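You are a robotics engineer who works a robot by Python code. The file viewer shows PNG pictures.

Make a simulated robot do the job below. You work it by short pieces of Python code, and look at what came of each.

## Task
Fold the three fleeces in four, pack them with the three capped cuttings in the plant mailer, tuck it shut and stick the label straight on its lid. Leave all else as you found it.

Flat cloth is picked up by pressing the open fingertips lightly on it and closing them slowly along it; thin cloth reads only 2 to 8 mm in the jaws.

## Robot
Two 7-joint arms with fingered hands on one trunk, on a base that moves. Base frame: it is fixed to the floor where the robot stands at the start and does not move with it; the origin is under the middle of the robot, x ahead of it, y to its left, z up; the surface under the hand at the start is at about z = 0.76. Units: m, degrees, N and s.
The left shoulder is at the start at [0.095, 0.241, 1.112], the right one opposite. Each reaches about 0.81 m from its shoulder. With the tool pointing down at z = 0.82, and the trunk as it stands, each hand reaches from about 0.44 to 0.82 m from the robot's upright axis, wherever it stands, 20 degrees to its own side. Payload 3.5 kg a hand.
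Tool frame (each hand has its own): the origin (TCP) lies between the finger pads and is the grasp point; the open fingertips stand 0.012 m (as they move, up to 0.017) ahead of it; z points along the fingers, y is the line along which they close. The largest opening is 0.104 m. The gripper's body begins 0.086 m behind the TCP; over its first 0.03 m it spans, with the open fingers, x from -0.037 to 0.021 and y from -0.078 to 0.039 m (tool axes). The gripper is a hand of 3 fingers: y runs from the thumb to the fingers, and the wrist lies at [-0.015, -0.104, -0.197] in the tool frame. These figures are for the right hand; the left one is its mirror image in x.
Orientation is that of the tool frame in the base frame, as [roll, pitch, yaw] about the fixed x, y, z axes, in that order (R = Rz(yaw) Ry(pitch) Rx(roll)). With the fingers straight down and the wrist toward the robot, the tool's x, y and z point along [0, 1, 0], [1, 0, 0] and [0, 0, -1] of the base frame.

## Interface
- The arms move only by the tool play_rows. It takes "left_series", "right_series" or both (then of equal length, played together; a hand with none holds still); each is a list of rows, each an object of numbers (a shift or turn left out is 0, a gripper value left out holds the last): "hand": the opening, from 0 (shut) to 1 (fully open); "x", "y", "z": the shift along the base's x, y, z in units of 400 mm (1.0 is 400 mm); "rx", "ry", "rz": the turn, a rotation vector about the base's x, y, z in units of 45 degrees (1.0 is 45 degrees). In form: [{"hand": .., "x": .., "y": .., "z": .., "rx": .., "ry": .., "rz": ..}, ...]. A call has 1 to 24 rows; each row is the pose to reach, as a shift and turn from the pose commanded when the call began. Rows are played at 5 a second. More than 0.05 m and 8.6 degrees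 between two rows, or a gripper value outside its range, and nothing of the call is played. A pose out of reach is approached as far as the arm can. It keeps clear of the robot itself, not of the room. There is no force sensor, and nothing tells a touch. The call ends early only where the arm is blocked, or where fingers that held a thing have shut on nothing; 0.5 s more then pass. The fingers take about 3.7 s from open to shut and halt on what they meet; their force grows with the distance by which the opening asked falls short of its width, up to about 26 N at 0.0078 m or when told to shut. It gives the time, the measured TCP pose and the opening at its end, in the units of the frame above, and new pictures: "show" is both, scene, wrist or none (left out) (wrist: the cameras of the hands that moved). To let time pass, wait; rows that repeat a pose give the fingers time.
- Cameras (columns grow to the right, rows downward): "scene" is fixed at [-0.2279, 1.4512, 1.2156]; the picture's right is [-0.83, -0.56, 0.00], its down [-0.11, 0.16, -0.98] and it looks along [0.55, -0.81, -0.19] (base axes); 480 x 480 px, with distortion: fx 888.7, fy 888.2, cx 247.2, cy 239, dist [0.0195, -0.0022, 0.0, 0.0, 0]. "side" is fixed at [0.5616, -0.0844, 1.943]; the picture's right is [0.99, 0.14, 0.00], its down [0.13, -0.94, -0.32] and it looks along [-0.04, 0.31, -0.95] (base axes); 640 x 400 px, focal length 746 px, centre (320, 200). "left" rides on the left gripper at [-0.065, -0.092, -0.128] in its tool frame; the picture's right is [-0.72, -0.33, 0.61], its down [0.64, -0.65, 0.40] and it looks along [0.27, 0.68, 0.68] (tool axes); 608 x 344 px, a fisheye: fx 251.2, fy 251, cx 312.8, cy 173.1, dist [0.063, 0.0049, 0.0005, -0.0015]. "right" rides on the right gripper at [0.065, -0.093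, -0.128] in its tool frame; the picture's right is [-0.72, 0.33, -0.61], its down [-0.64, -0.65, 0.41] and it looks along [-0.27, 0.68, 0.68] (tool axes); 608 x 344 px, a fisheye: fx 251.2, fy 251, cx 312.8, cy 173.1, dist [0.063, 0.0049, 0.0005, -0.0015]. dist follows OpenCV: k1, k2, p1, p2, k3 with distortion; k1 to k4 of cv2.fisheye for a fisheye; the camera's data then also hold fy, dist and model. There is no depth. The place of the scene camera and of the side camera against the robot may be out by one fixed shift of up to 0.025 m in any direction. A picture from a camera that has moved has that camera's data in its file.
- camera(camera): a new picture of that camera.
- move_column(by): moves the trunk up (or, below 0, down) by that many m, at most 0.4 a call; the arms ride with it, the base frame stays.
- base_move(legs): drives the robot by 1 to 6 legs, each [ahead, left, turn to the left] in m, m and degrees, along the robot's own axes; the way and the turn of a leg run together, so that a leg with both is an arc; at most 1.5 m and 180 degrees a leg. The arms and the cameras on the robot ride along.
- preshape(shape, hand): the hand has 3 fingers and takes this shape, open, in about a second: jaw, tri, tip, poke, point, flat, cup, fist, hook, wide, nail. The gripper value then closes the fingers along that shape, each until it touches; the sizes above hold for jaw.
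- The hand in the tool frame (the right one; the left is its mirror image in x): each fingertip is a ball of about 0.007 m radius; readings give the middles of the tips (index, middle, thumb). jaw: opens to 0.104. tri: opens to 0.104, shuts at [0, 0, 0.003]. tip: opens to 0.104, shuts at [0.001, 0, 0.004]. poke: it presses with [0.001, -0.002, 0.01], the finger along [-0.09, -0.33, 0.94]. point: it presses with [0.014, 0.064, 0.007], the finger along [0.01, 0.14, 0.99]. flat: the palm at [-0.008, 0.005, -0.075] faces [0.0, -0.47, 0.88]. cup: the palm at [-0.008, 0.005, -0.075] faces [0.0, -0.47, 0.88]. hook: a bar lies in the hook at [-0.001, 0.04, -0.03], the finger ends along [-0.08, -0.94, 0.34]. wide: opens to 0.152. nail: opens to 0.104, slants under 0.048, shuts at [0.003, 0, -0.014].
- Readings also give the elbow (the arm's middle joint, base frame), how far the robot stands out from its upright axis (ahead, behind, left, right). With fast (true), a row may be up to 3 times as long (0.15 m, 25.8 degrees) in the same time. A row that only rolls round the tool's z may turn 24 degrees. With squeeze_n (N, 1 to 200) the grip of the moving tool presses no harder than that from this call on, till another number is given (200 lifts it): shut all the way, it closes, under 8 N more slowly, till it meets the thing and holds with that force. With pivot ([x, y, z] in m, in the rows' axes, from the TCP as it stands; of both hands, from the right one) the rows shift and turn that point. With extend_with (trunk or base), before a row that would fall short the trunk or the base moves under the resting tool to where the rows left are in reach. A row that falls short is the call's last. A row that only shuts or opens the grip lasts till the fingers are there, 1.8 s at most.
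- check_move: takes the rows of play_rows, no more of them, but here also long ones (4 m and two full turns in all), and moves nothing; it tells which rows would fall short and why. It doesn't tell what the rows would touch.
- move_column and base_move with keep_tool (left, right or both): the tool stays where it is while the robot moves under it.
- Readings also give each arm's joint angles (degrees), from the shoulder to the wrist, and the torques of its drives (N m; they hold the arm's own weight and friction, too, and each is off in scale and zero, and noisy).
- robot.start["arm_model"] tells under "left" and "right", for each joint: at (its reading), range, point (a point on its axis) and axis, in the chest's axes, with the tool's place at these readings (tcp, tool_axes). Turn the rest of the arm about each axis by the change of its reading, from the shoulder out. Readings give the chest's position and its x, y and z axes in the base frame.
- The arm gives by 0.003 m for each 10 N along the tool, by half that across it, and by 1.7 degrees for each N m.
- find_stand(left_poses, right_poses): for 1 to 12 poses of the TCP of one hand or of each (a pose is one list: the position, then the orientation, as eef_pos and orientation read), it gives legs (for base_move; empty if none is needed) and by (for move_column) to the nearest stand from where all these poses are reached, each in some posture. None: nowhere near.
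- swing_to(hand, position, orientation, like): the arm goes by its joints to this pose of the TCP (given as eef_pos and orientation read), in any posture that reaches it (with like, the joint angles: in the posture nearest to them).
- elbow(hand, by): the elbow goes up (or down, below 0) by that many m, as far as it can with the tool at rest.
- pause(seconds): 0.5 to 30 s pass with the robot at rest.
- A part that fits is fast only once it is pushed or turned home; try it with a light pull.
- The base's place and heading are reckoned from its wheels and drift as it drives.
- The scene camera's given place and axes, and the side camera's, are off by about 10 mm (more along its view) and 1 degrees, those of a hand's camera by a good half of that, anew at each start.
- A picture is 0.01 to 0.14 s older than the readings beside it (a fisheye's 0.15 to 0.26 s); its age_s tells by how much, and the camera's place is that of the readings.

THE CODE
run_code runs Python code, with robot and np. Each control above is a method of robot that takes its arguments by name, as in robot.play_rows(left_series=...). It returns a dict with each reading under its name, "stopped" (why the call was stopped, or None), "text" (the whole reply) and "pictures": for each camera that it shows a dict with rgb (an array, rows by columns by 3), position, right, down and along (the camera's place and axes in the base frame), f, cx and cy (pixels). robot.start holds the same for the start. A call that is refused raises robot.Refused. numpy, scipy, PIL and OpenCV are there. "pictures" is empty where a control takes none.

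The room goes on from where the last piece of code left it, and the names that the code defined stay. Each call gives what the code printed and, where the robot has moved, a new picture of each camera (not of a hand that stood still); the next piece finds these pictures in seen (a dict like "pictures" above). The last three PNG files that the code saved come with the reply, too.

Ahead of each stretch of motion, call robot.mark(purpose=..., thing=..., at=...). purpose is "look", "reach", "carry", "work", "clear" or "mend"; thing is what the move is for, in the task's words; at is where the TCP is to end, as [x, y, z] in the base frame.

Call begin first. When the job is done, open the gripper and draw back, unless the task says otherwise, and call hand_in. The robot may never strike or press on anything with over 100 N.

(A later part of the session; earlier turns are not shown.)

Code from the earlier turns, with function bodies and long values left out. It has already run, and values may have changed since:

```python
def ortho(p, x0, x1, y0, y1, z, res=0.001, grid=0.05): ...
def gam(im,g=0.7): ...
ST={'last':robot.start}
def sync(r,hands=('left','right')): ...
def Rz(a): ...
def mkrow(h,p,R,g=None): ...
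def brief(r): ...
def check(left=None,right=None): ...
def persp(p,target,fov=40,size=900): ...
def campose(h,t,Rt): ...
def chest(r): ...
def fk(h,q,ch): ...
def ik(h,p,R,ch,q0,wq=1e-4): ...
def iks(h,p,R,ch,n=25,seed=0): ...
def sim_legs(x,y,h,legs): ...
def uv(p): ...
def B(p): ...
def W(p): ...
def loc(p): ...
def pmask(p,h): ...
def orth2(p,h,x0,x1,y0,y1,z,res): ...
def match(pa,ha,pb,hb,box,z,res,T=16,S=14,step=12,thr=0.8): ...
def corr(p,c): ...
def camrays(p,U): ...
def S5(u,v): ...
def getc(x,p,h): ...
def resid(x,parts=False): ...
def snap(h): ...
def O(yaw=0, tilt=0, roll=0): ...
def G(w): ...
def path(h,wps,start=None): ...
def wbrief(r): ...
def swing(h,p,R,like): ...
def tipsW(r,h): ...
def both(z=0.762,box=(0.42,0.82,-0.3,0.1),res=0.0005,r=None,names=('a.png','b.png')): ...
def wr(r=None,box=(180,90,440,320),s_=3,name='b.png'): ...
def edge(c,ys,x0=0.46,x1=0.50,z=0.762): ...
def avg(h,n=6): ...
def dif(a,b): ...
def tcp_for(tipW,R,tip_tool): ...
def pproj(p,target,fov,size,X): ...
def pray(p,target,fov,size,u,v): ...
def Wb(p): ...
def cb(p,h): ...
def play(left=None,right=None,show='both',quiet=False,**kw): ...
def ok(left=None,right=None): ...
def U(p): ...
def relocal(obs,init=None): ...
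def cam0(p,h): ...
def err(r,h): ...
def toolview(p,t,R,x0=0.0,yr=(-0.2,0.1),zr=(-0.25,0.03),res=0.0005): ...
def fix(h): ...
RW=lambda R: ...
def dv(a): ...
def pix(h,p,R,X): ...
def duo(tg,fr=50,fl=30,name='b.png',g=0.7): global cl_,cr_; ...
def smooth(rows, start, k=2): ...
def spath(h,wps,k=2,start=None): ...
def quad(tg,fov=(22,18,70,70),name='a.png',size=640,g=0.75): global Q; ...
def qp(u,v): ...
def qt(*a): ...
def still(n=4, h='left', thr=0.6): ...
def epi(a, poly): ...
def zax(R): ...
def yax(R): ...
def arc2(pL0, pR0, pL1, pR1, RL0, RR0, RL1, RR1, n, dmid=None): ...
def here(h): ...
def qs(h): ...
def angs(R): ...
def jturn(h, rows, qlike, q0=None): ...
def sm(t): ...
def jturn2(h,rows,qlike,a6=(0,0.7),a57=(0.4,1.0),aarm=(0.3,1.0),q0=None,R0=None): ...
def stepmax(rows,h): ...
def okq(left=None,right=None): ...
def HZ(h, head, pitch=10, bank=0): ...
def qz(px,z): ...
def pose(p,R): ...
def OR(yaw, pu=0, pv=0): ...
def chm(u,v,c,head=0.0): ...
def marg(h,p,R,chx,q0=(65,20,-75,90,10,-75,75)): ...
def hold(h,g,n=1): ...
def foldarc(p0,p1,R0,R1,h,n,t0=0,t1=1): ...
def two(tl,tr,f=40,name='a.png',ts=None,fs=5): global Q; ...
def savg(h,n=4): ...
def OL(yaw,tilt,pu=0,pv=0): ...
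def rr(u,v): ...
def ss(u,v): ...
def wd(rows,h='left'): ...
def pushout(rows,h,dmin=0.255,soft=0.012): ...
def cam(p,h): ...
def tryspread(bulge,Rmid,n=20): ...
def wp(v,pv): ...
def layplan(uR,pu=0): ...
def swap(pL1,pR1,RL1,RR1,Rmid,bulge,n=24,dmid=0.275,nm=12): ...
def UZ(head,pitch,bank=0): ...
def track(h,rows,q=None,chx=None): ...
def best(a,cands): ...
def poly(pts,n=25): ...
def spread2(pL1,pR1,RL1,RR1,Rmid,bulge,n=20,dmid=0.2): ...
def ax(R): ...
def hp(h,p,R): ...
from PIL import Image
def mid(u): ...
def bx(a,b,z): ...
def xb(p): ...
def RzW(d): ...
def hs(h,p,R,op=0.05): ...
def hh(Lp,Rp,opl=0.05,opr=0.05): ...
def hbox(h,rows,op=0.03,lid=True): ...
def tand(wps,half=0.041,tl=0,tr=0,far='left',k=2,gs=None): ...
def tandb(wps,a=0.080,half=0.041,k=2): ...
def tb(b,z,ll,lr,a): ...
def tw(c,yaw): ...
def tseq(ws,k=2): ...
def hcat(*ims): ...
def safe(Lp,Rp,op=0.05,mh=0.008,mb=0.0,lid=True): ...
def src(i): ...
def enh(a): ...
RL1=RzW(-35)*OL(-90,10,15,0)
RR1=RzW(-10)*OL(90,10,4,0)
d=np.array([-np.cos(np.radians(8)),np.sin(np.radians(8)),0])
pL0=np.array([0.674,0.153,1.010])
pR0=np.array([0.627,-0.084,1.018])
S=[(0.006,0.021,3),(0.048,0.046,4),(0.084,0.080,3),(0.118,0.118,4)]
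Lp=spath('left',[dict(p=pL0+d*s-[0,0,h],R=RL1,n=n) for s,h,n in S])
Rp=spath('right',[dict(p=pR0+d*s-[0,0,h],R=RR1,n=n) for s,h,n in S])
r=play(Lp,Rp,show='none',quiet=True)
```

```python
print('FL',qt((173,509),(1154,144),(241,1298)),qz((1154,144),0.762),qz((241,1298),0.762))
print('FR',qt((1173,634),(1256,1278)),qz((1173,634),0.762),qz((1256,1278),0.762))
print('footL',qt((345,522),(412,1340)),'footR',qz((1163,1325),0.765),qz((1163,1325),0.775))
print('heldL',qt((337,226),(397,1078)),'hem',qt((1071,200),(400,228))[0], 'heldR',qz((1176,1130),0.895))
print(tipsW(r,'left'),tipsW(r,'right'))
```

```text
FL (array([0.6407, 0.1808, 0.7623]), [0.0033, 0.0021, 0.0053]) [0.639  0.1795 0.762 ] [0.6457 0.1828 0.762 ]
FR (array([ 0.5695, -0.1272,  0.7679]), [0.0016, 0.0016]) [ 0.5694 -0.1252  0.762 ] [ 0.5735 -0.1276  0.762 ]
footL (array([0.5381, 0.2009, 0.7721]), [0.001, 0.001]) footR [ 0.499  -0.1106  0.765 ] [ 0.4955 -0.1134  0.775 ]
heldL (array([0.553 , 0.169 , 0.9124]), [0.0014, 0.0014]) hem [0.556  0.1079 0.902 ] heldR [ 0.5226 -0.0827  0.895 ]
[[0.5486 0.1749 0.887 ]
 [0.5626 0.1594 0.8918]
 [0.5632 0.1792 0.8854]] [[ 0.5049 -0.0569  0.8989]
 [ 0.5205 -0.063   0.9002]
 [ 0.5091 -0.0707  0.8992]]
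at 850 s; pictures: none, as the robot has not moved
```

```python
DISP=dict(c=np.array([0.585,-0.222]),yaw=-13.2)
def hdisp(h,rows,op=0.03):
    out=[]; t=np.radians(DISP['yaw']); M=np.array([[np.cos(t),np.sin(t)],[-np.sin(t),np.cos(t)]])
    for x in rows:
        P,rad=hs(h,W(x[0]),x[1],op); Pb=np.c_[(P[:,:2]-DISP['c'])@M.T,P[:,2]]; m=9
        for lo,hi in (([-0.058,-0.058,0.76],[0.058,0.058,0.836]),([-0.086,-0.039,0.832],[0.03,0.039,0.837])):
            m=min(m,(np.linalg.norm(np.maximum(np.maximum(np.array(lo)-Pb,Pb-np.array(hi)),0),axis=1)-rad).min())
        out.append(m)
    return np.round(out,3)
RL2=RzW(-40)*OL(-90,16,18,0); RR2=RzW(-13)*OL(90,3,4,0)
Lp=spath('left',[dict(p=[0.541,0.171,0.874],R=RL1,n=4),dict(p=[0.548,0.169,0.860],n=2),dict(p=[0.580,0.162,0.826],n=4),dict(p=[0.6105,0.154,0.789],R=RL2,n=5,ease=True)],k=1)
Rp=spath('right',[dict(p=[0.476,-0.058,0.868],R=RR1,n=4),dict(p=[0.486,-0.060,0.854],n=2),dict(p=[0.528,-0.067,0.824],R=RzW(-12)*OL(90,5,4,0),n=4),dict(p=[0.565,-0.074,0.785],R=RR2,n=5,ease=True)],k=1)
safe(Lp,Rp,0.01); print(hdisp('right',Rp,0.03),wd(Rp,'right').min(),[round(np.linalg.norm(a[0]-b[0]),3) for a,b in zip(Lp,Rp)])
assert hdisp('right',Rp,0.01).min()>0.008
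robot.mark(purpose='work',thing='pink fleece',at=list(Lp[-1][0]))
r=play(Lp,Rp,show='none',quiet=True); wbrief(r)
quad([0.56,0.03,0.77],fov=(13,21,90,90),g=0.8,size=750)
```

```text
ok (True, '') hh 0.141 box 0.05
[0.08  0.078 0.078 0.077 0.073 0.067 0.06  0.052 0.047 0.04  0.033 0.027
 0.023 0.022 0.022] 0.261 [np.float64(0.241), np.float64(0.24), np.float64(0.239), np.float64(0.238), np.float64(0.238), np.float64(0.237), np.float64(0.237), np.float64(0.236), np.float64(0.235), np.float64(0.235), np.float64(0.234), np.float64(0.234), np.float64(0.233), np.float64(0.233), np.float64(0.233)]
  left W [0.6089 0.1541 0.79  ] err [-0.0016 -0.0003  0.001 ] w 0.0 tips [[-0.0087, -0.0041, 0.0014], [0.0103, 0.0006, 0.0038], [0.0006, -0.009, 0.0042]] tq [15.14, 0.96, 4.64, 0.6, 0.61, 0.19, 0.11] elb [0.47 0.42 1.08]
  right W [ 0.5634 -0.0737  0.7851] err [-0.0016 -0.0001  0.0001] w 0.0057 tips [[0.0057, 0.0089, 0.0025], [-0.0108, 0.0056, 0.0019], [-0.0008, -0.0038, 0.0005]] tq [9.86, 0.3, 5.87, 1.9, 0.15, 0.49, 0.08] elb [ 0.44 -0.42  1.1 ]
at 854 s; pictures: scene, right, left, side, a.png
```

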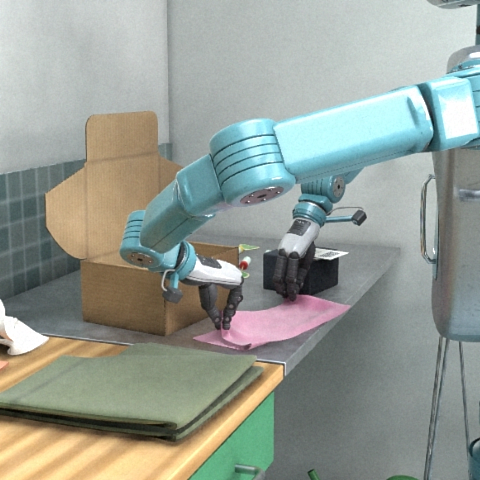

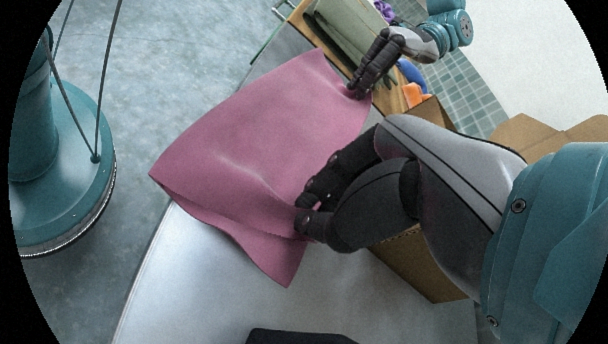

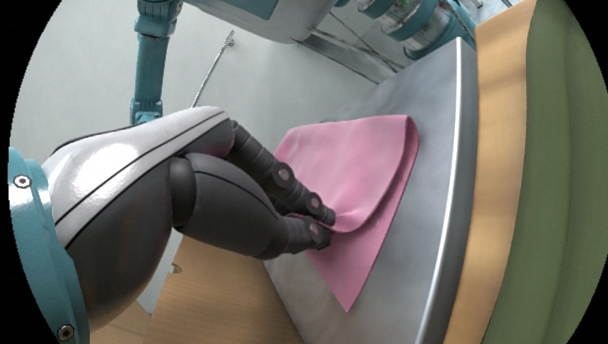

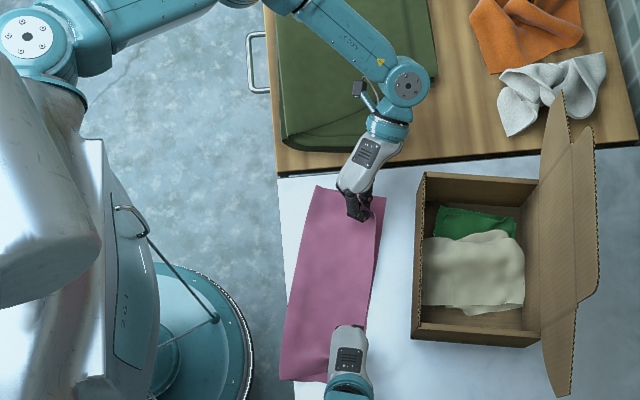

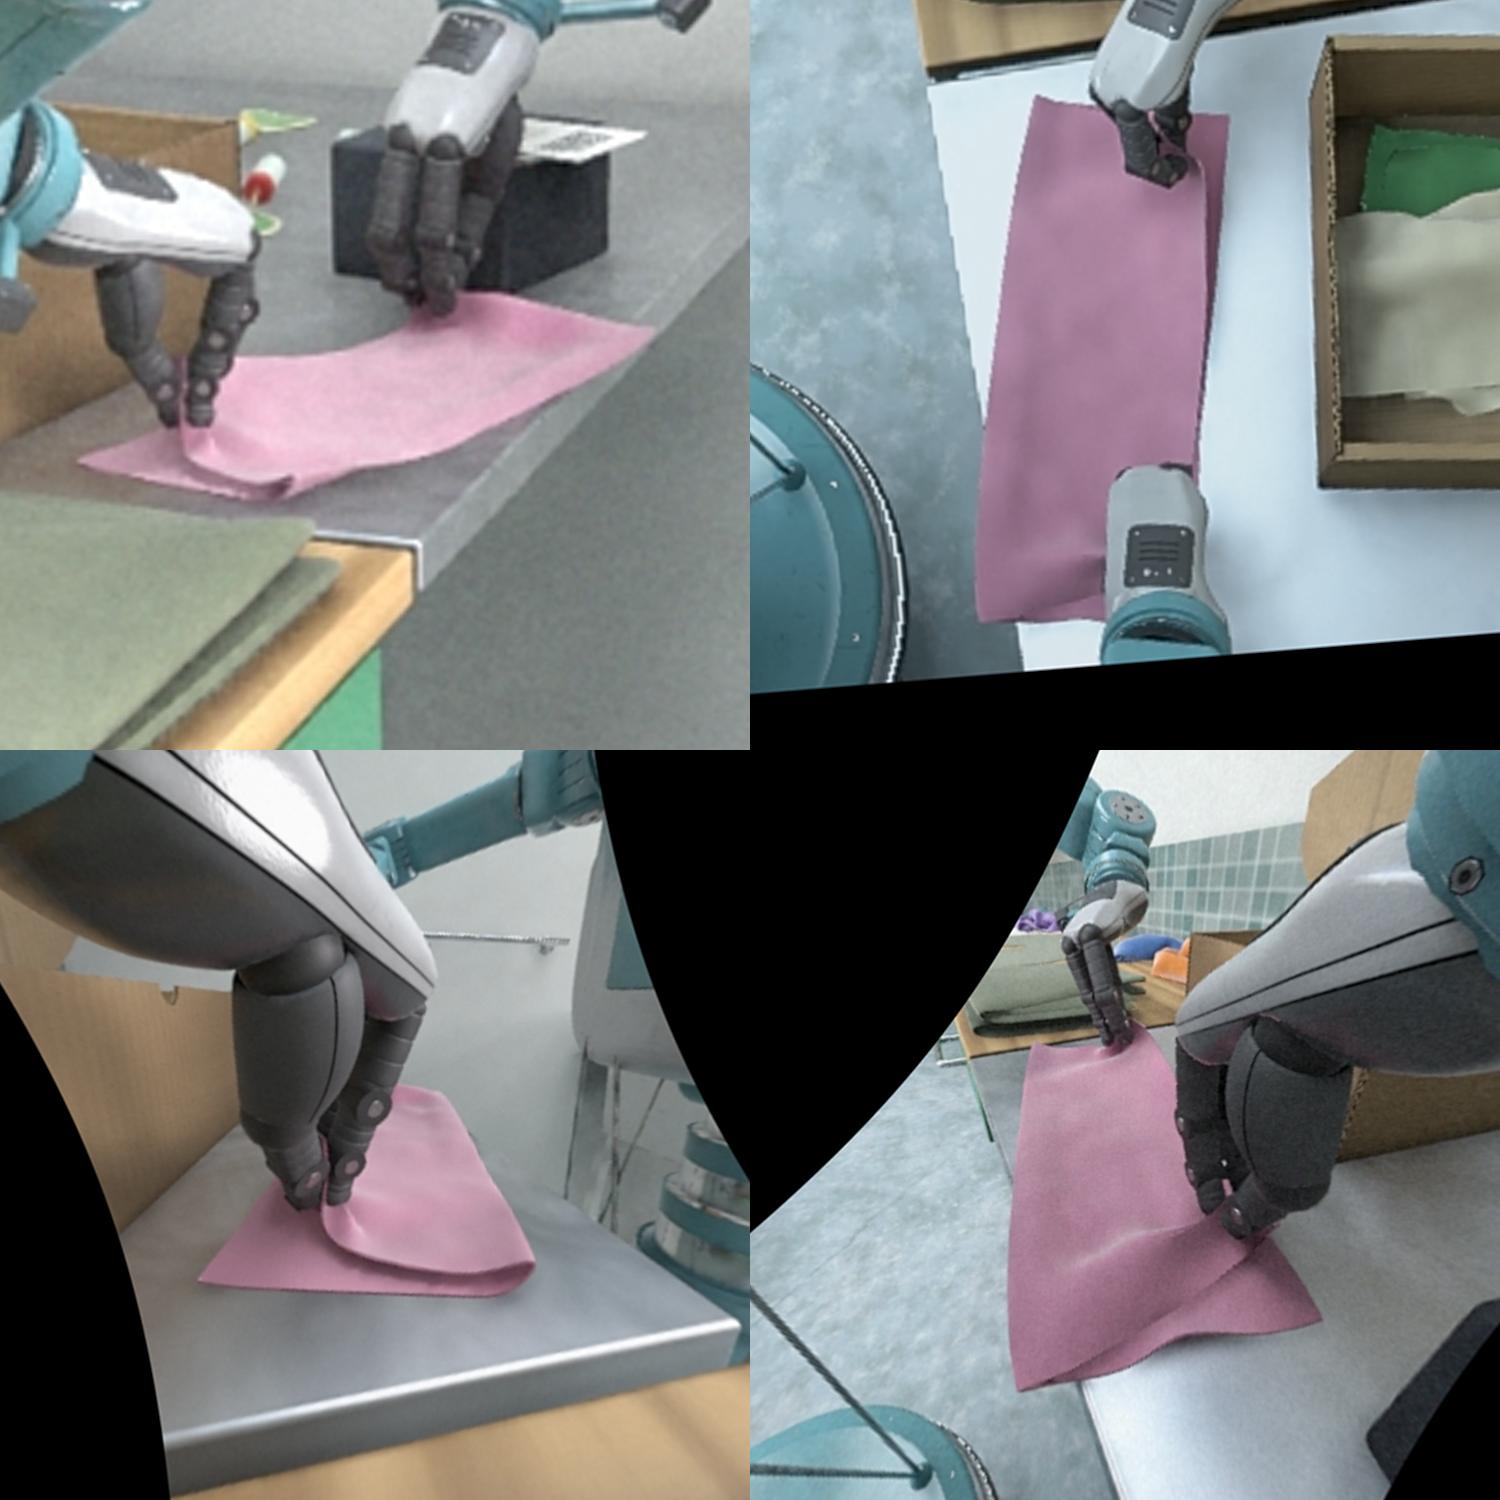

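```python
print('FL',qz((1229,115),0.762),qz((198,1282),0.762),'NL',qt((1036,96),(533,1265),(290,478)))
print('FR',qz((1321,1322),0.762),'NR',qt((982,622),(1017,1390),(657,328)))
print('heldR',qz((1283,1225),0.78),'top hem',qz((1203,200),0.775),qz((1207,300),0.768),qz((1198,440),0.768))
```

```text
FL [0.6519 0.1796 0.762 ] [0.6581 0.1811 0.762 ] NL (array([0.5393, 0.2085, 0.7738]), [0.0015, 0.0023, 0.0019])
FR [ 0.5727 -0.1257  0.762 ] NR (array([ 0.4546, -0.0989,  0.768 ]), [0.0013, 0.0026, 0.0014])
heldR [ 0.5814 -0.0913  0.78  ] top hem [0.625  0.1256 0.775 ] [0.6165 0.0663 0.768 ] [ 0.5955 -0.0159  0.768 ]
at 854 s; pictures: none, as the robot has not moved
```

```python
g26=G(0.028); g58=G(0.058)
cS=np.array([0.558,0.041]); yS=-15
(tL,tR)=tw([cS[0],cS[1],0.83],yS)
tL['R']=O(-90+yS,-0.5); tR['R']=O(90+yS,-0.5)
Lp=spath('left',[dict(p=[0.618,0.155,0.785],R=RL2,n=2),dict(p=[0.628,0.166,0.785],n=4,g0=0.0,g1=g26),dict(p=[0.640,0.180,0.790],n=2,g0=g26,g1=g26),dict(p=[0.636,0.172,0.835],n=3,g0=g26,g1=G(0.035)),dict(p=[0.618,0.10,0.85],R=RzW(-25)*OL(-90,5,7,0),n=4,g0=G(0.035),g1=G(0.048)),dict(p=tL['p'],R=tL['R'],n=5,g0=G(0.048),g1=g58)],k=1)
Rp=spath('right',[dict(p=[0.567,-0.075,0.782],R=RR2,n=2),dict(p=[0.566,-0.080,0.783],n=4,g0=G(0.006),g1=g26),dict(p=[0.565,-0.083,0.797],n=2,g0=g26,g1=g26),dict(p=[0.552,-0.06,0.835],n=3,g0=g26,g1=G(0.035)),dict(p=[0.525,0.0,0.84],R=tR['R'],n=4,g0=G(0.035),g1=G(0.048)),dict(p=tR['p'],R=tR['R'],n=5,g0=G(0.048),g1=g58)],k=1)
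print(hdisp('right',Rp,0.03).min(),hh(Lp,Rp,0.058,0.058))
safe(Lp,Rp,0.04,mh=0.004)
robot.mark(purpose='clear',thing='pink fleece',at=list(Rp[-1][0]))
r=play(Lp,Rp,show='none',quiet=True); wbrief(r)
quad([0.56,0.03,0.77],fov=(13,21,100,100),g=0.8,size=750)
```

```text
0.015 [0.119 0.121 0.125 0.129 0.134 0.14  0.149 0.154 0.149 0.139 0.123 0.096
 0.064 0.035 0.009 0.007 0.013 0.017 0.024 0.026]
ok (True, '') hh 0.007 box 0.037
  left W [0.5963 0.0304 0.8311] err [-0.0012 -0.0003  0.0011] w 0.0575 tips [[-0.0061, 0.0363, 0.0037], [0.0106, 0.0361, 0.0049], [0.0, -0.0373, 0.0029]] tq [14.92, 0.36, 5.29, -0.69, 0.36, -0.17, 0.01] elb [0.51 0.33 1.18]
  right W [0.5168 0.0521 0.8303] err [-0.0017  0.0001  0.0003] w 0.0568 tips [[0.006, 0.0364, 0.0038], [-0.0109, 0.0364, 0.0035], [0.0004, -0.0364, 0.0032]] tq [10.41, -0.62, 6.18, 1.85, -0.03, 0.4, 0.08] elb [ 0.5  -0.32  1.1 ]
at 858 s; pictures: scene, right, left, side, a.png
```

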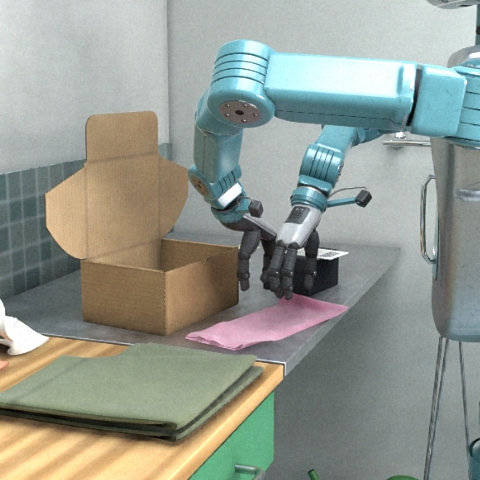

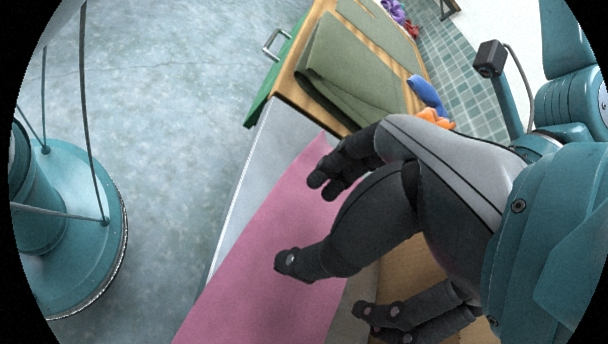

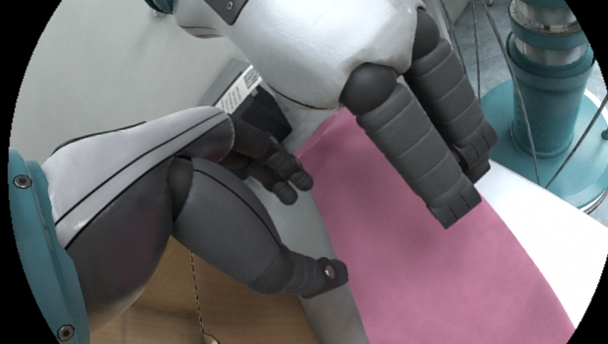

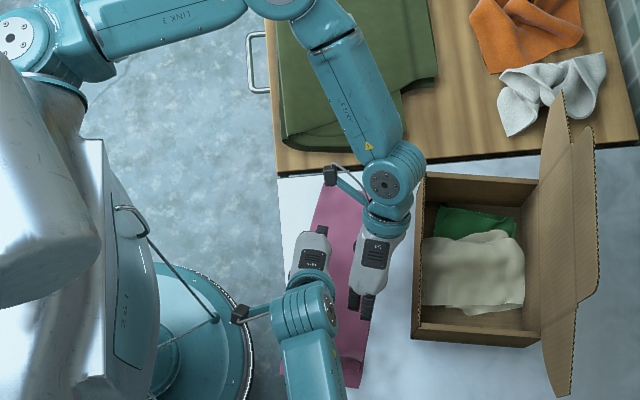

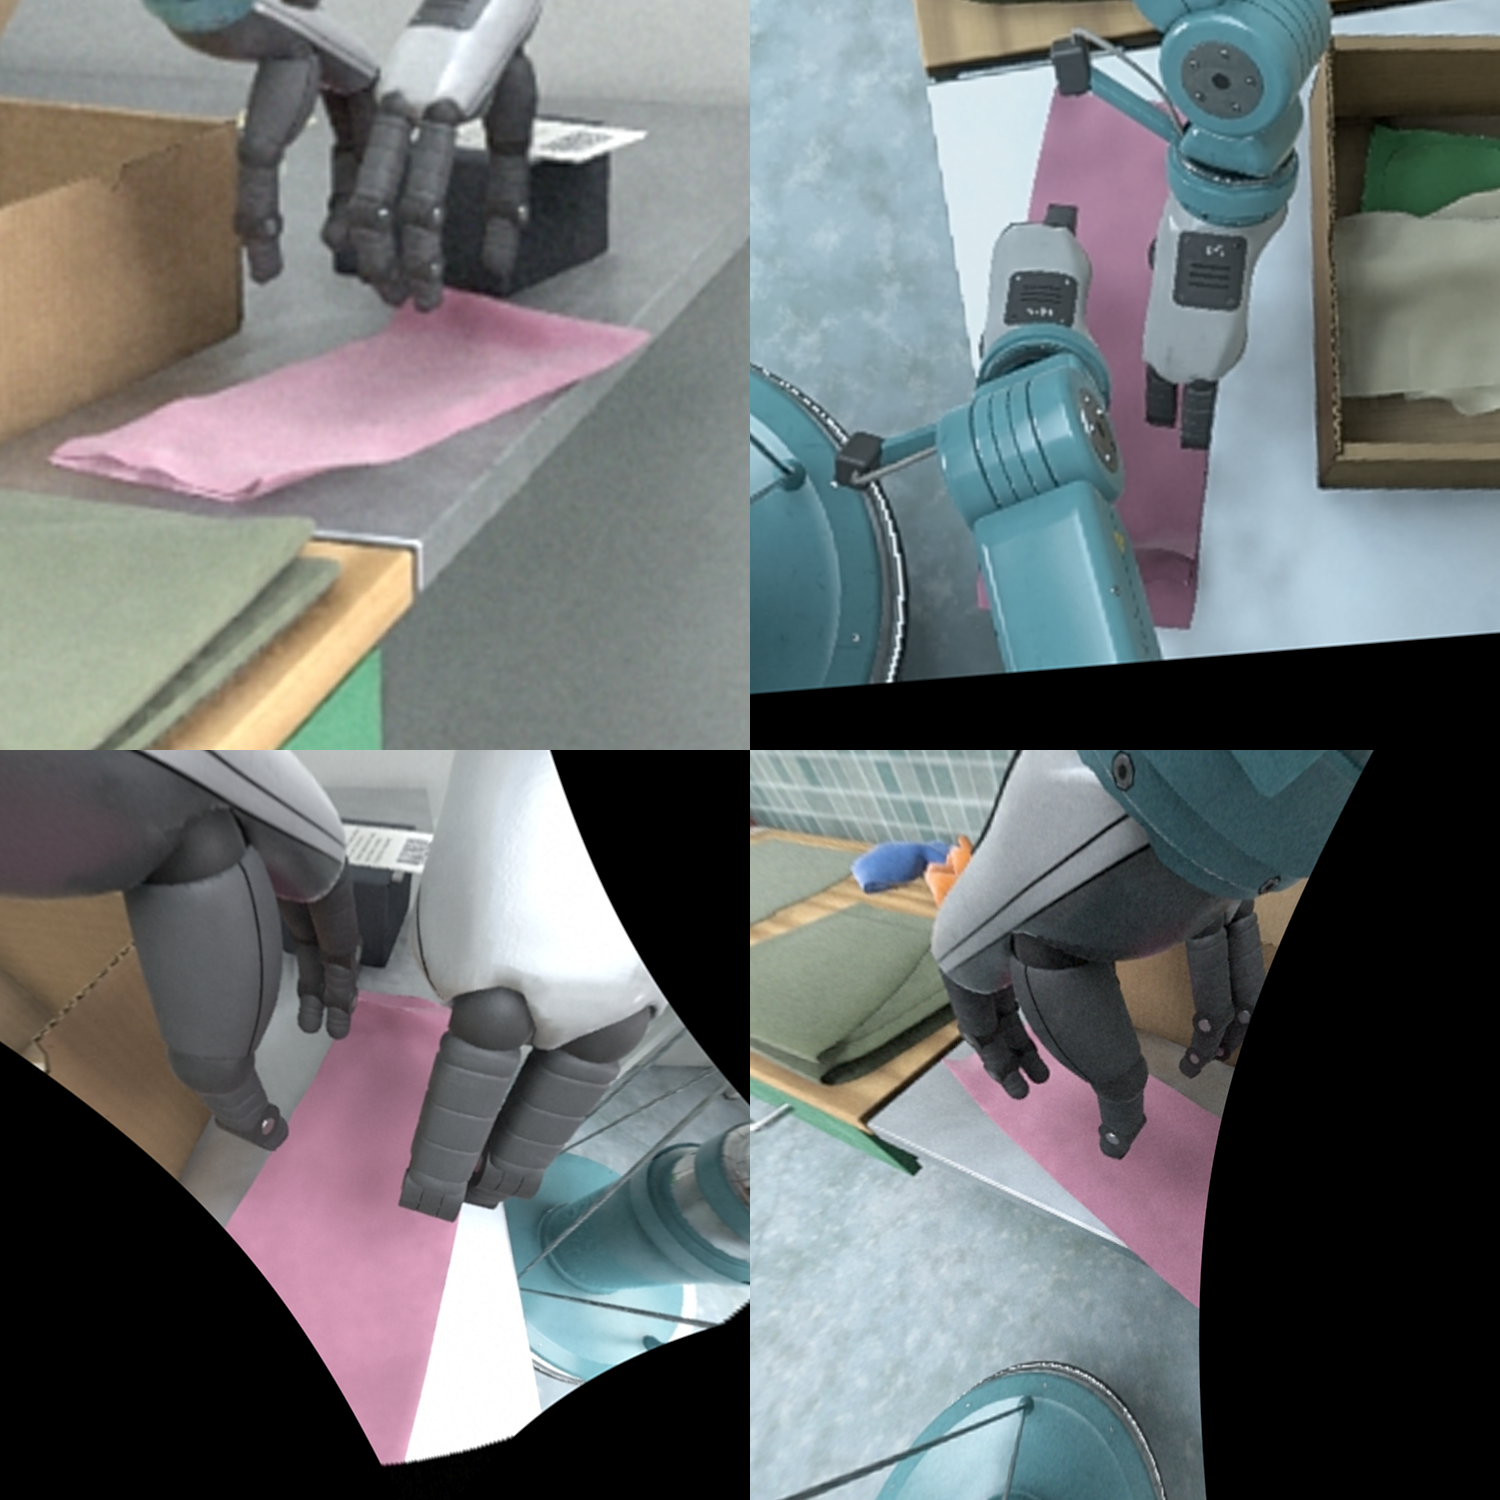

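```python
print('FL',qz((48,458),0.764),'NL',qz((240,500),0.764),qz((1055,92),0.768),'FR',qz((1190,628),0.762),'NR',qz((980,607),0.768),qt((980,607),(652,335)))
cs=savg('side',6); cc=savg('scene',6); cl=savg('left',4)
Image.fromarray(np.hstack([gam(persp(cs,[0.555,-0.09,0.77],7,640),0.8),gam(persp(cc,[0.53,-0.09,0.77],5.5,640),0.9),gam(persp(cl,[0.555,-0.09,0.77],24,640),0.9)])).save('a.png')
Image.fromarray(np.hstack([gam(ortho(c,0.42,0.70,-0.16,0.24,0.766,0.0005,0.02),0.8) for c in (cs,cl)])).save('b.png')
```

```text
FL [0.6629 0.1808 0.764 ] NL [0.5616 0.2095 0.764 ] [0.5497 0.2109 0.768 ] FR [ 0.5709 -0.1227  0.762 ] NR [ 0.4536 -0.0897  0.768 ] (array([ 0.4535, -0.0896,  0.767 ]), [0.0001, 0.0001])
at 858 s; pictures: a.png, b.png
```

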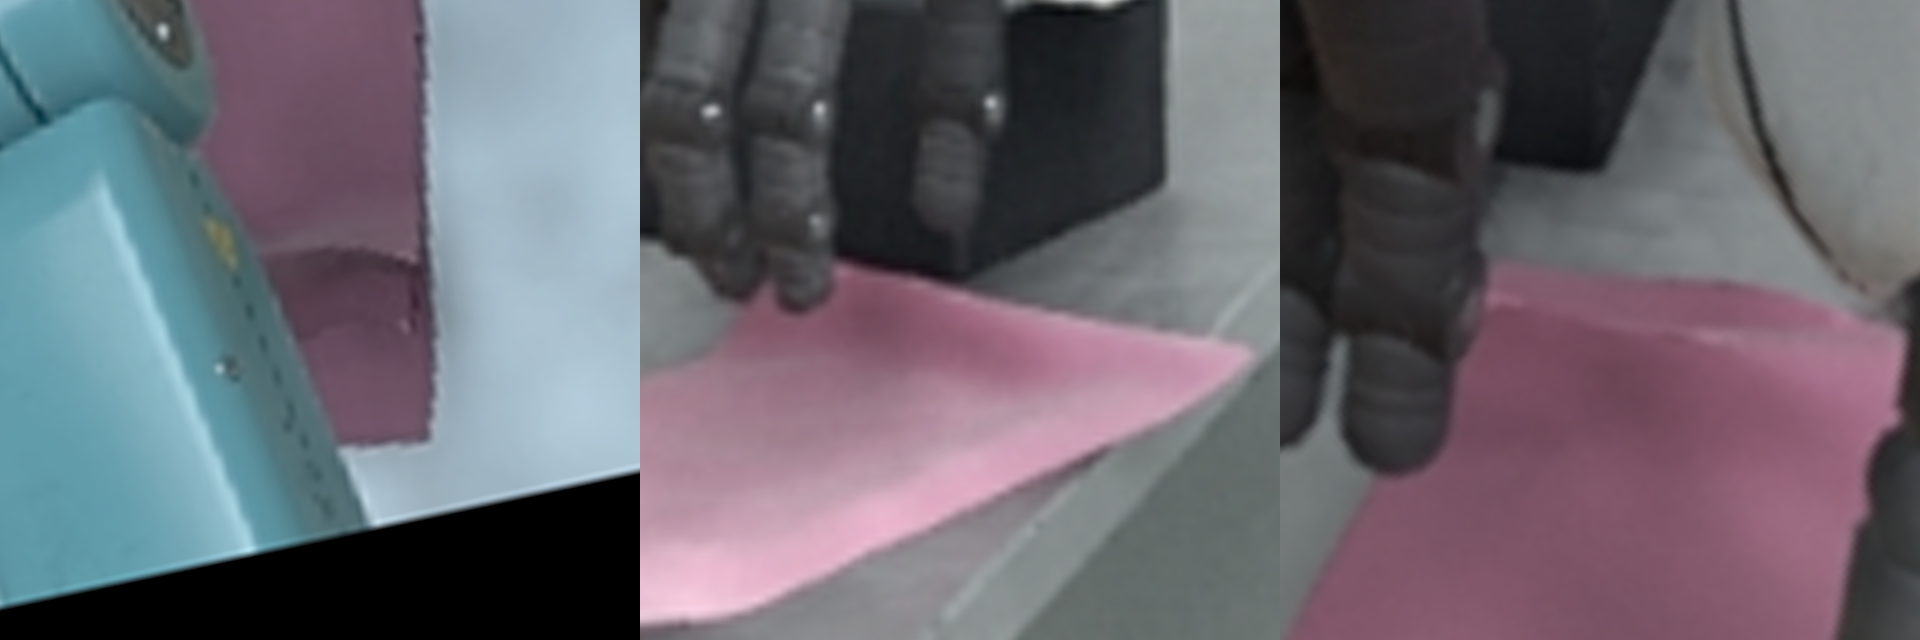

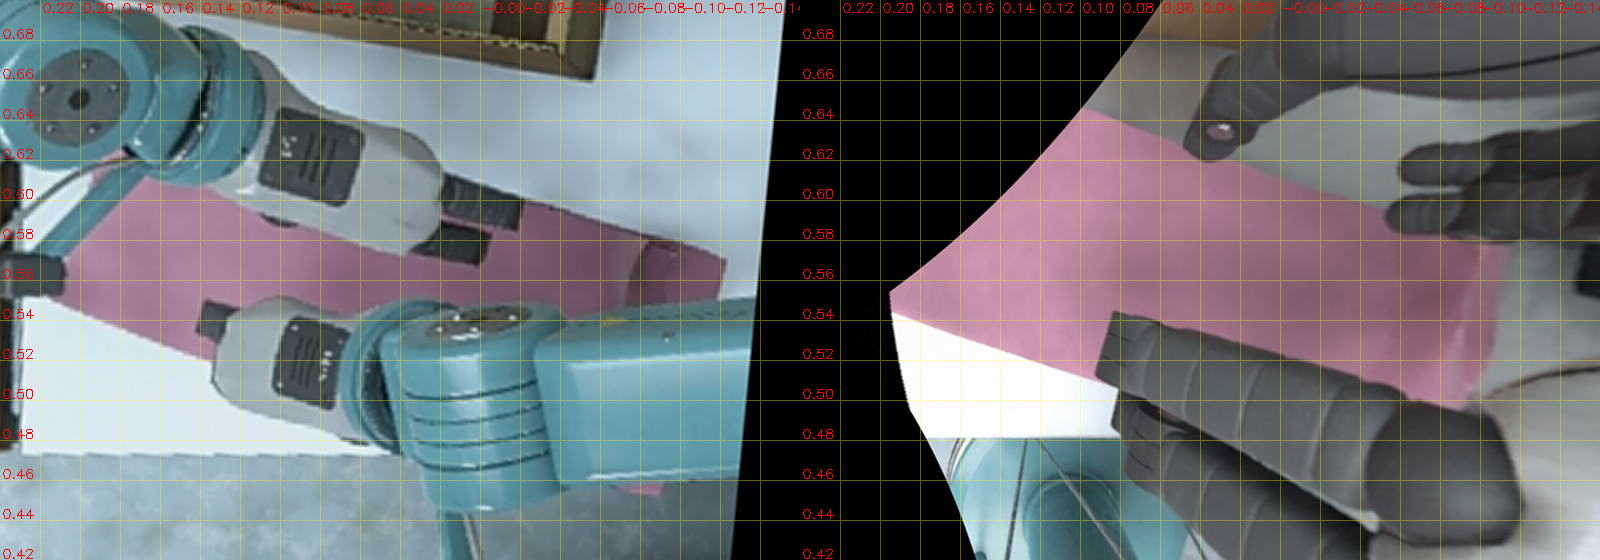

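```python
cS=np.array([0.560,0.0452]); yS=-17.5
def tp(z,tilt=-0.5):
    a,b=tw([cS[0],cS[1],z],yS); a['R']=O(-90+yS,tilt); b['R']=O(90+yS,tilt); return a,b
Lp,Rp=tseq([(tp(0.79),4),(tp(0.772),3)],k=1)
safe(Lp,Rp,0.058)
robot.mark(purpose='reach',thing='pink fleece',at=list(Rp[-1][0]))
r=play(Lp,Rp,show='none',quiet=True); wbrief(r); print(tipsW(r,'left'),tipsW(r,'right'))
quad([0.56,0.045,0.77],fov=(10,14,70,70),g=0.8,size=600)
```

```text
ok (True, '') hh 0.026 box 0.036
  left W [0.5978 0.0326 0.7739] err [-0.0012 -0.0006  0.0019] w 0.0575 tips [[-0.0061, 0.0363, 0.0037], [0.0106, 0.0361, 0.0049], [0.0, -0.0373, 0.0029]] tq [14.14, 0.2, 4.42, -0.39, 0.22, -0.12, -0.01] elb [0.51 0.32 1.13]
  right W [0.52   0.0581 0.7735] err [-0.001   0.0004  0.0015] w 0.0568 tips [[0.006, 0.0364, 0.0038], [-0.0109, 0.0364, 0.0035], [0.0004, -0.0364, 0.0032]] tq [9.44, -0.16, 5.74, 2.68, -0.02, 0.29, 0.12] elb [ 0.49 -0.31  1.06]
[[ 0.581  -0.0001  0.77  ]
 [ 0.597  -0.005   0.7687]
 [ 0.6092  0.0681  0.7713]] [[0.5252 0.0946 0.7695]
 [0.5413 0.0896 0.7699]
 [0.5087 0.0235 0.7704]]
at 860 s; pictures: scene, right, left, side, a.png
```

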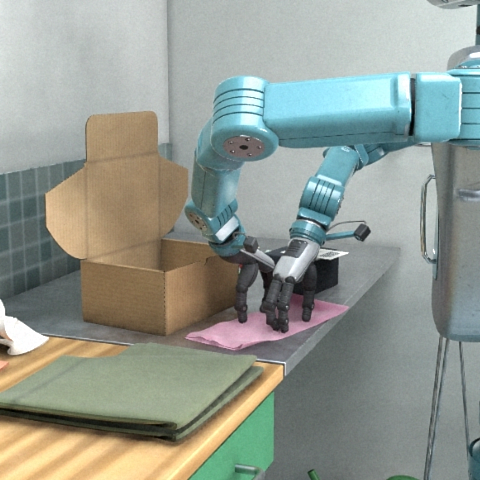

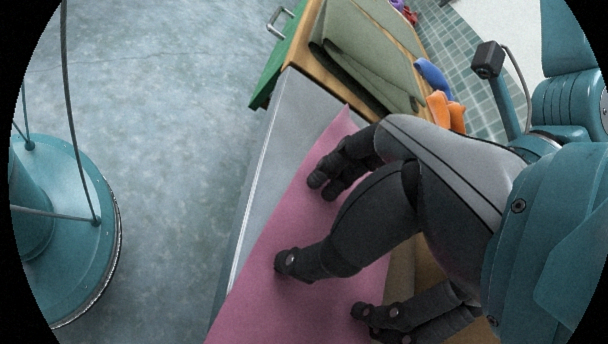

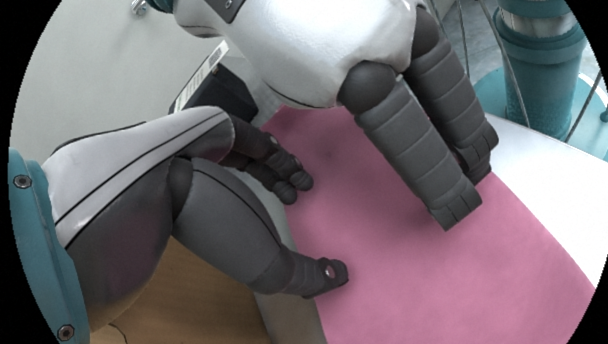

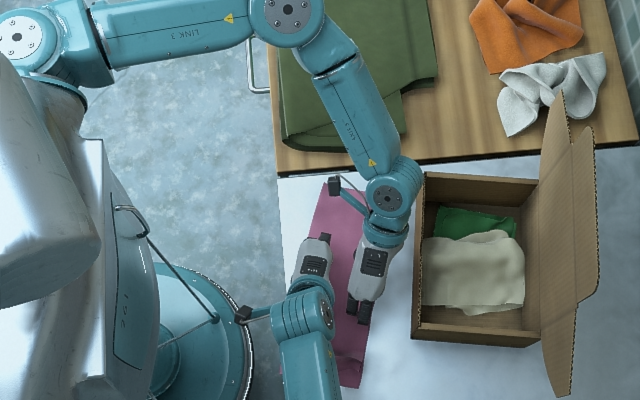

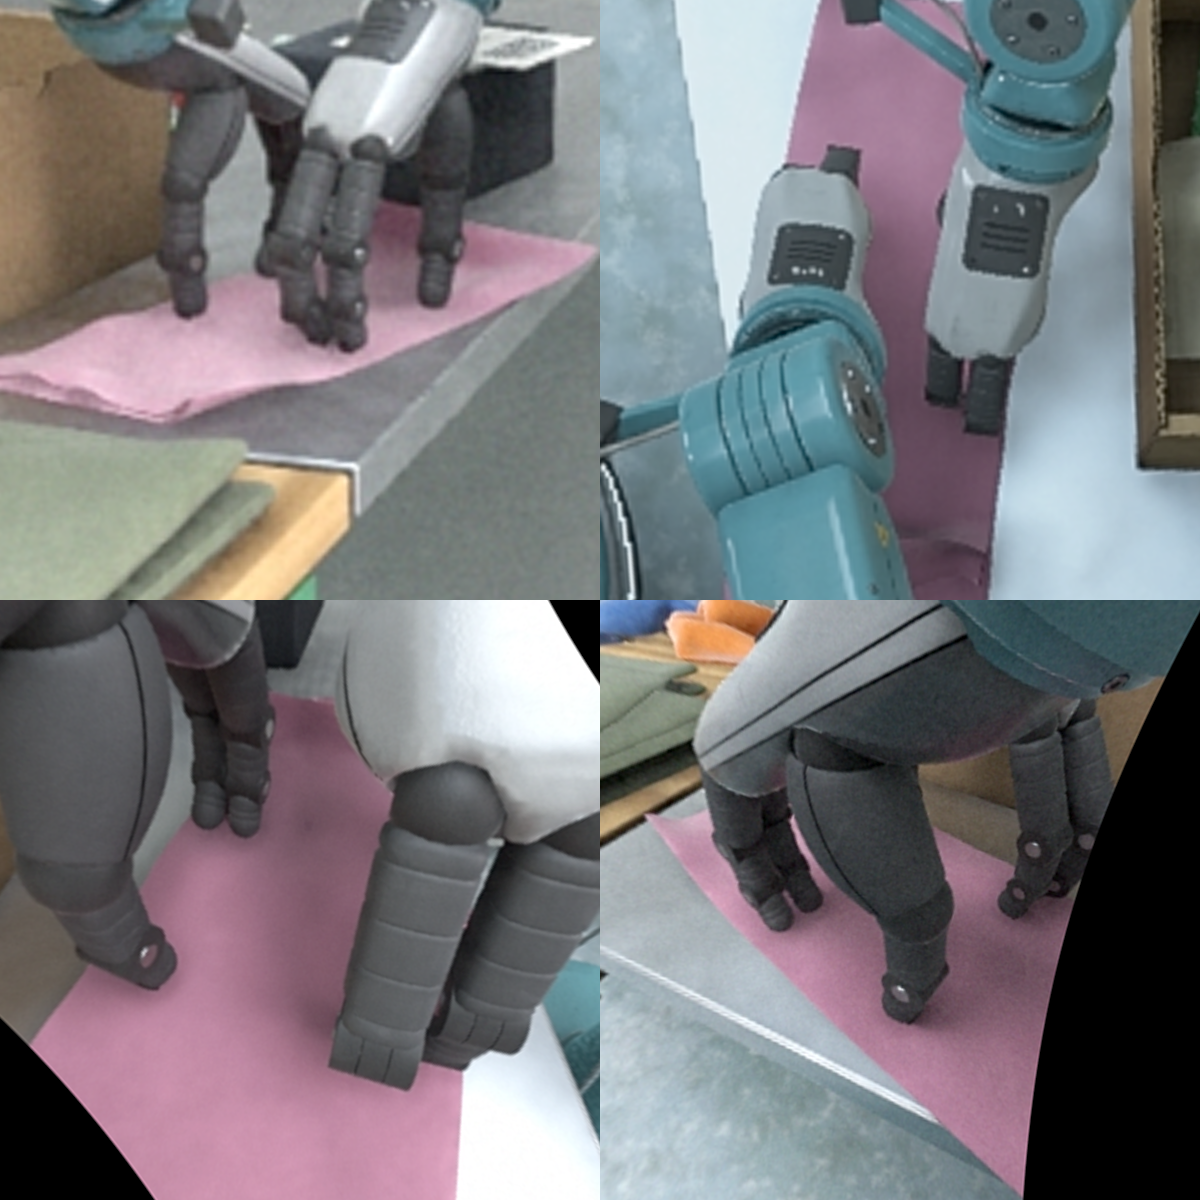

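```python
Lp,Rp=tseq([(tp(0.771,0.0),1,g58,g58),(tp(0.771,0.0),10,g58,G(0.018))],k=0)
robot.mark(purpose='work',thing='pink fleece',at=list(Rp[-1][0]))
r=play(Lp,Rp,show='none',quiet=True,squeeze_n=15); wbrief(r)
quad([0.56,0.045,0.77],fov=(10,14,70,70),g=0.8,size=600)
```

```text
left W [0.5974 0.0329 0.7725] err [-0.0017 -0.0004  0.0015] w 0.015 tips [[-0.006, 0.0122, 0.0028], [0.0094, 0.0144, 0.0034], [-0.001, -0.0079, 0.0014]] tq [14.72, -0.1, 4.38, -1.0, 0.21, -0.09, -0.01] elb [0.51 0.32 1.13]
  right W [0.5199 0.0577 0.7723] err [-0.001  -0.      0.0013] w 0.0154 tips [[0.0066, 0.0121, 0.0031], [-0.0108, 0.0143, 0.0033], [0.001, -0.0066, -0.0004]] tq [10.28, -0.95, 4.96, 2.35, 0.09, 0.15, 0.06] elb [ 0.49 -0.31  1.06]
at 865 s; pictures: scene, right, left, side, a.png
```

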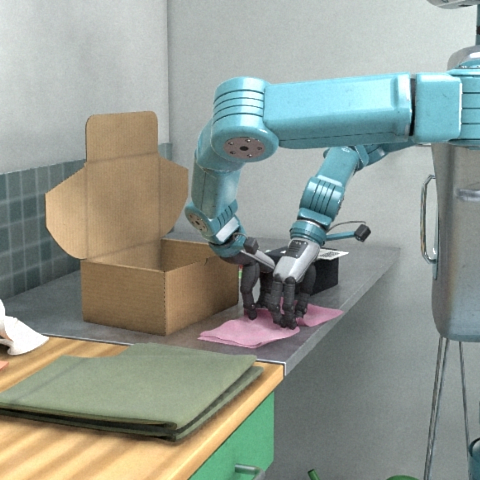

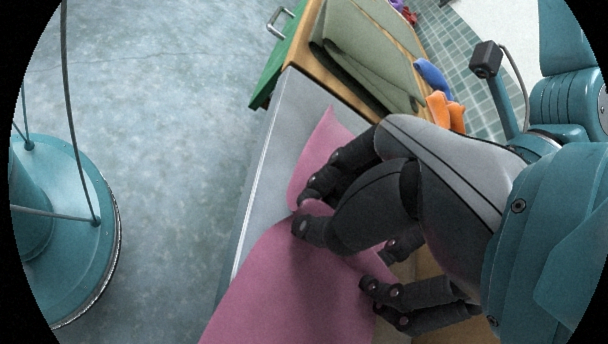

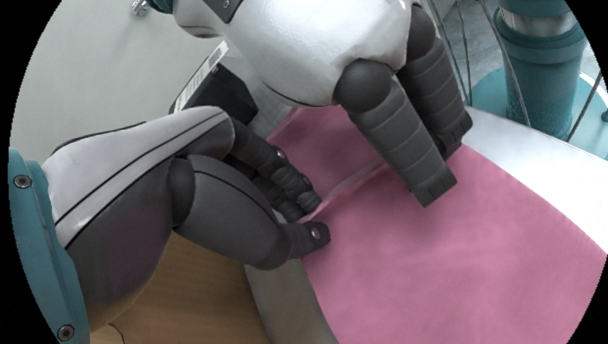

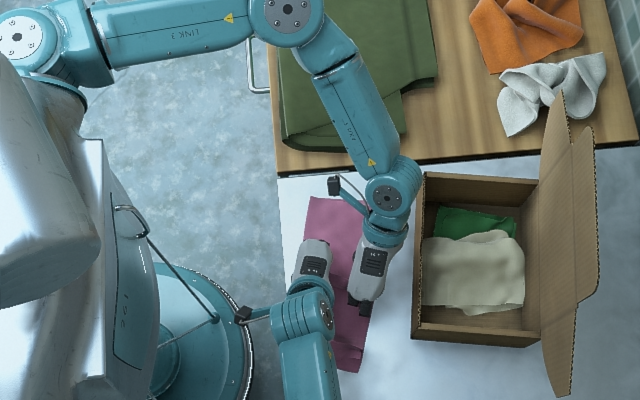

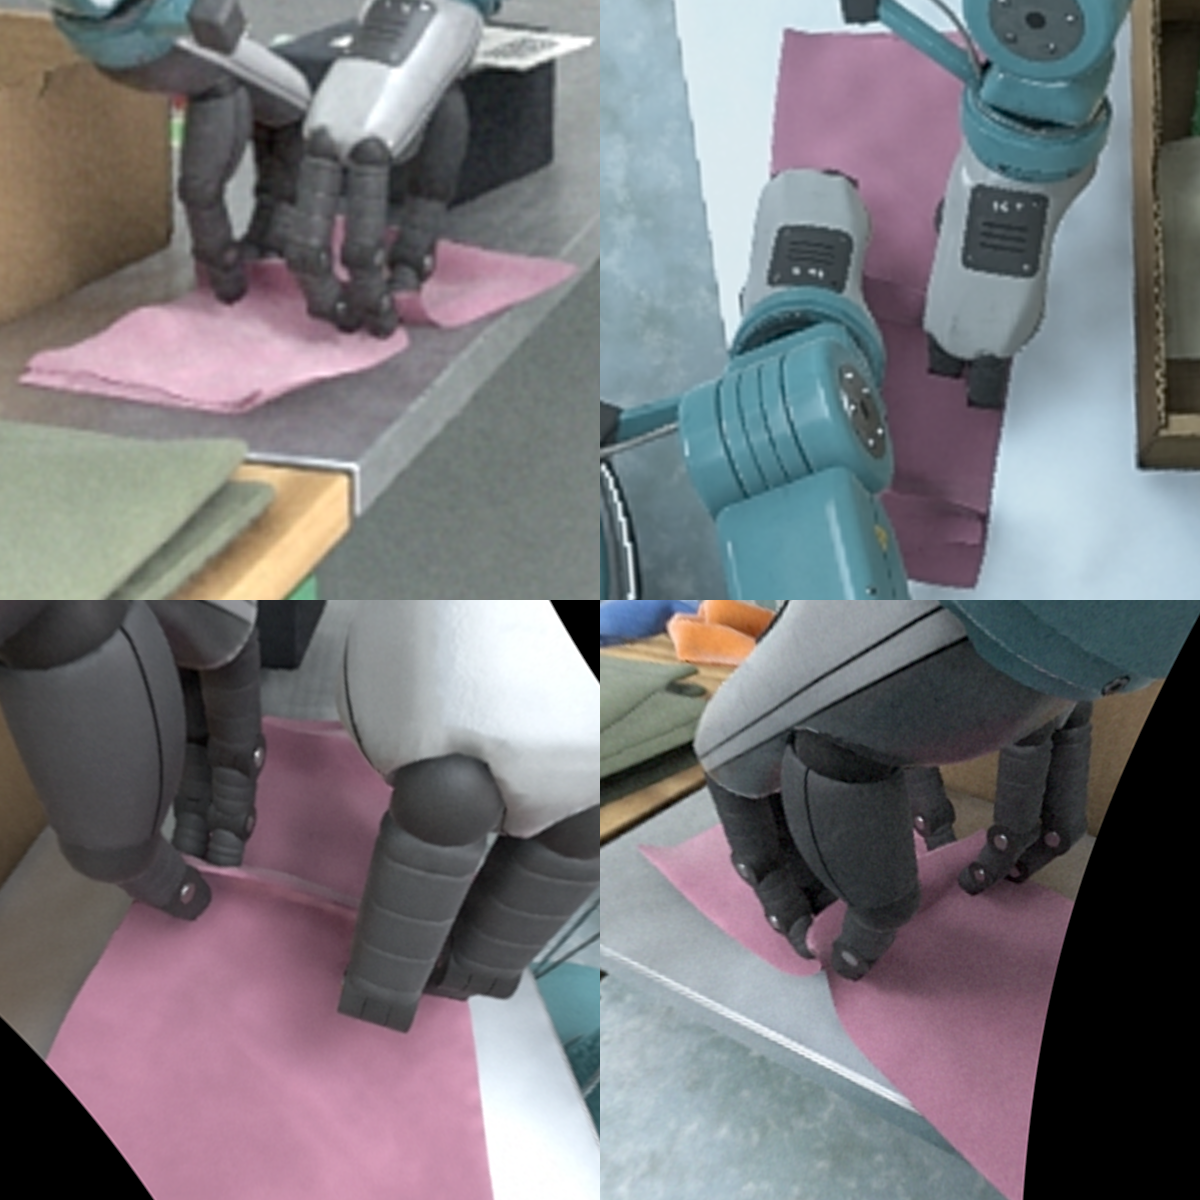

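```python
Lp,Rp=tseq([(tp(0.7725,0.0),3,0.0,0.0)],k=0)
r=play(Lp,Rp,show='none',quiet=True,squeeze_n=15); wbrief(r)
Lp,Rp=tseq([(tp(0.80,0.5),3),(tp(0.87,1),5)],k=1)
robot.mark(purpose='work',thing='pink fleece',at=list(Rp[-1][0]))
r=play(Lp,Rp,show='none',quiet=True); wbrief(r)
quad([0.56,0.045,0.82],fov=(10,14,80,80),g=0.8,size=640)
```

```text
left W [0.5974 0.033  0.7729] err [-0.0017 -0.0003  0.0004] w 0.009 tips [[-0.0059, 0.0102, 0.003], [0.0106, 0.0115, 0.0035], [-0.0013, -0.005, 0.0011]] tq [15.37, -0.24, 4.68, -0.73, 0.28, -0.12, 0.02] elb [0.51 0.32 1.13]
  right W [0.5198 0.0577 0.773 ] err [-0.0011 -0.0001  0.0005] w 0.0089 tips [[0.0054, 0.0091, 0.0032], [-0.0117, 0.0106, 0.0031], [-0.0002, -0.0058, 0.0009]] tq [10.6, -0.28, 5.66, 2.93, 0.05, 0.36, 0.06] elb [ 0.49 -0.31  1.06]
  left W [0.5975 0.0334 0.8709] err [-0.0017  0.0001  0.0009] w 0.009 tips [[-0.0059, 0.0102, 0.003], [0.0106, 0.0115, 0.0035], [-0.0013, -0.005, 0.0011]] tq [14.75, -0.45, 5.39, -1.59, 0.45, -0.12, 0.01] elb [0.51 0.34 1.2 ]
  right W [0.5194 0.0579 0.8703] err [-0.0015 -0.      0.0003] w 0.008 tips [[0.0061, 0.0097, 0.0026], [-0.0117, 0.0106, 0.0031], [-0.0002, -0.0058, 0.0009]] tq [10.61, -0.37, 5.94, 1.32, 0.02, 0.54, 0.05] elb [ 0.5  -0.32  1.12]
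at 868 s; pictures: scene, right, left, side, a.png
```

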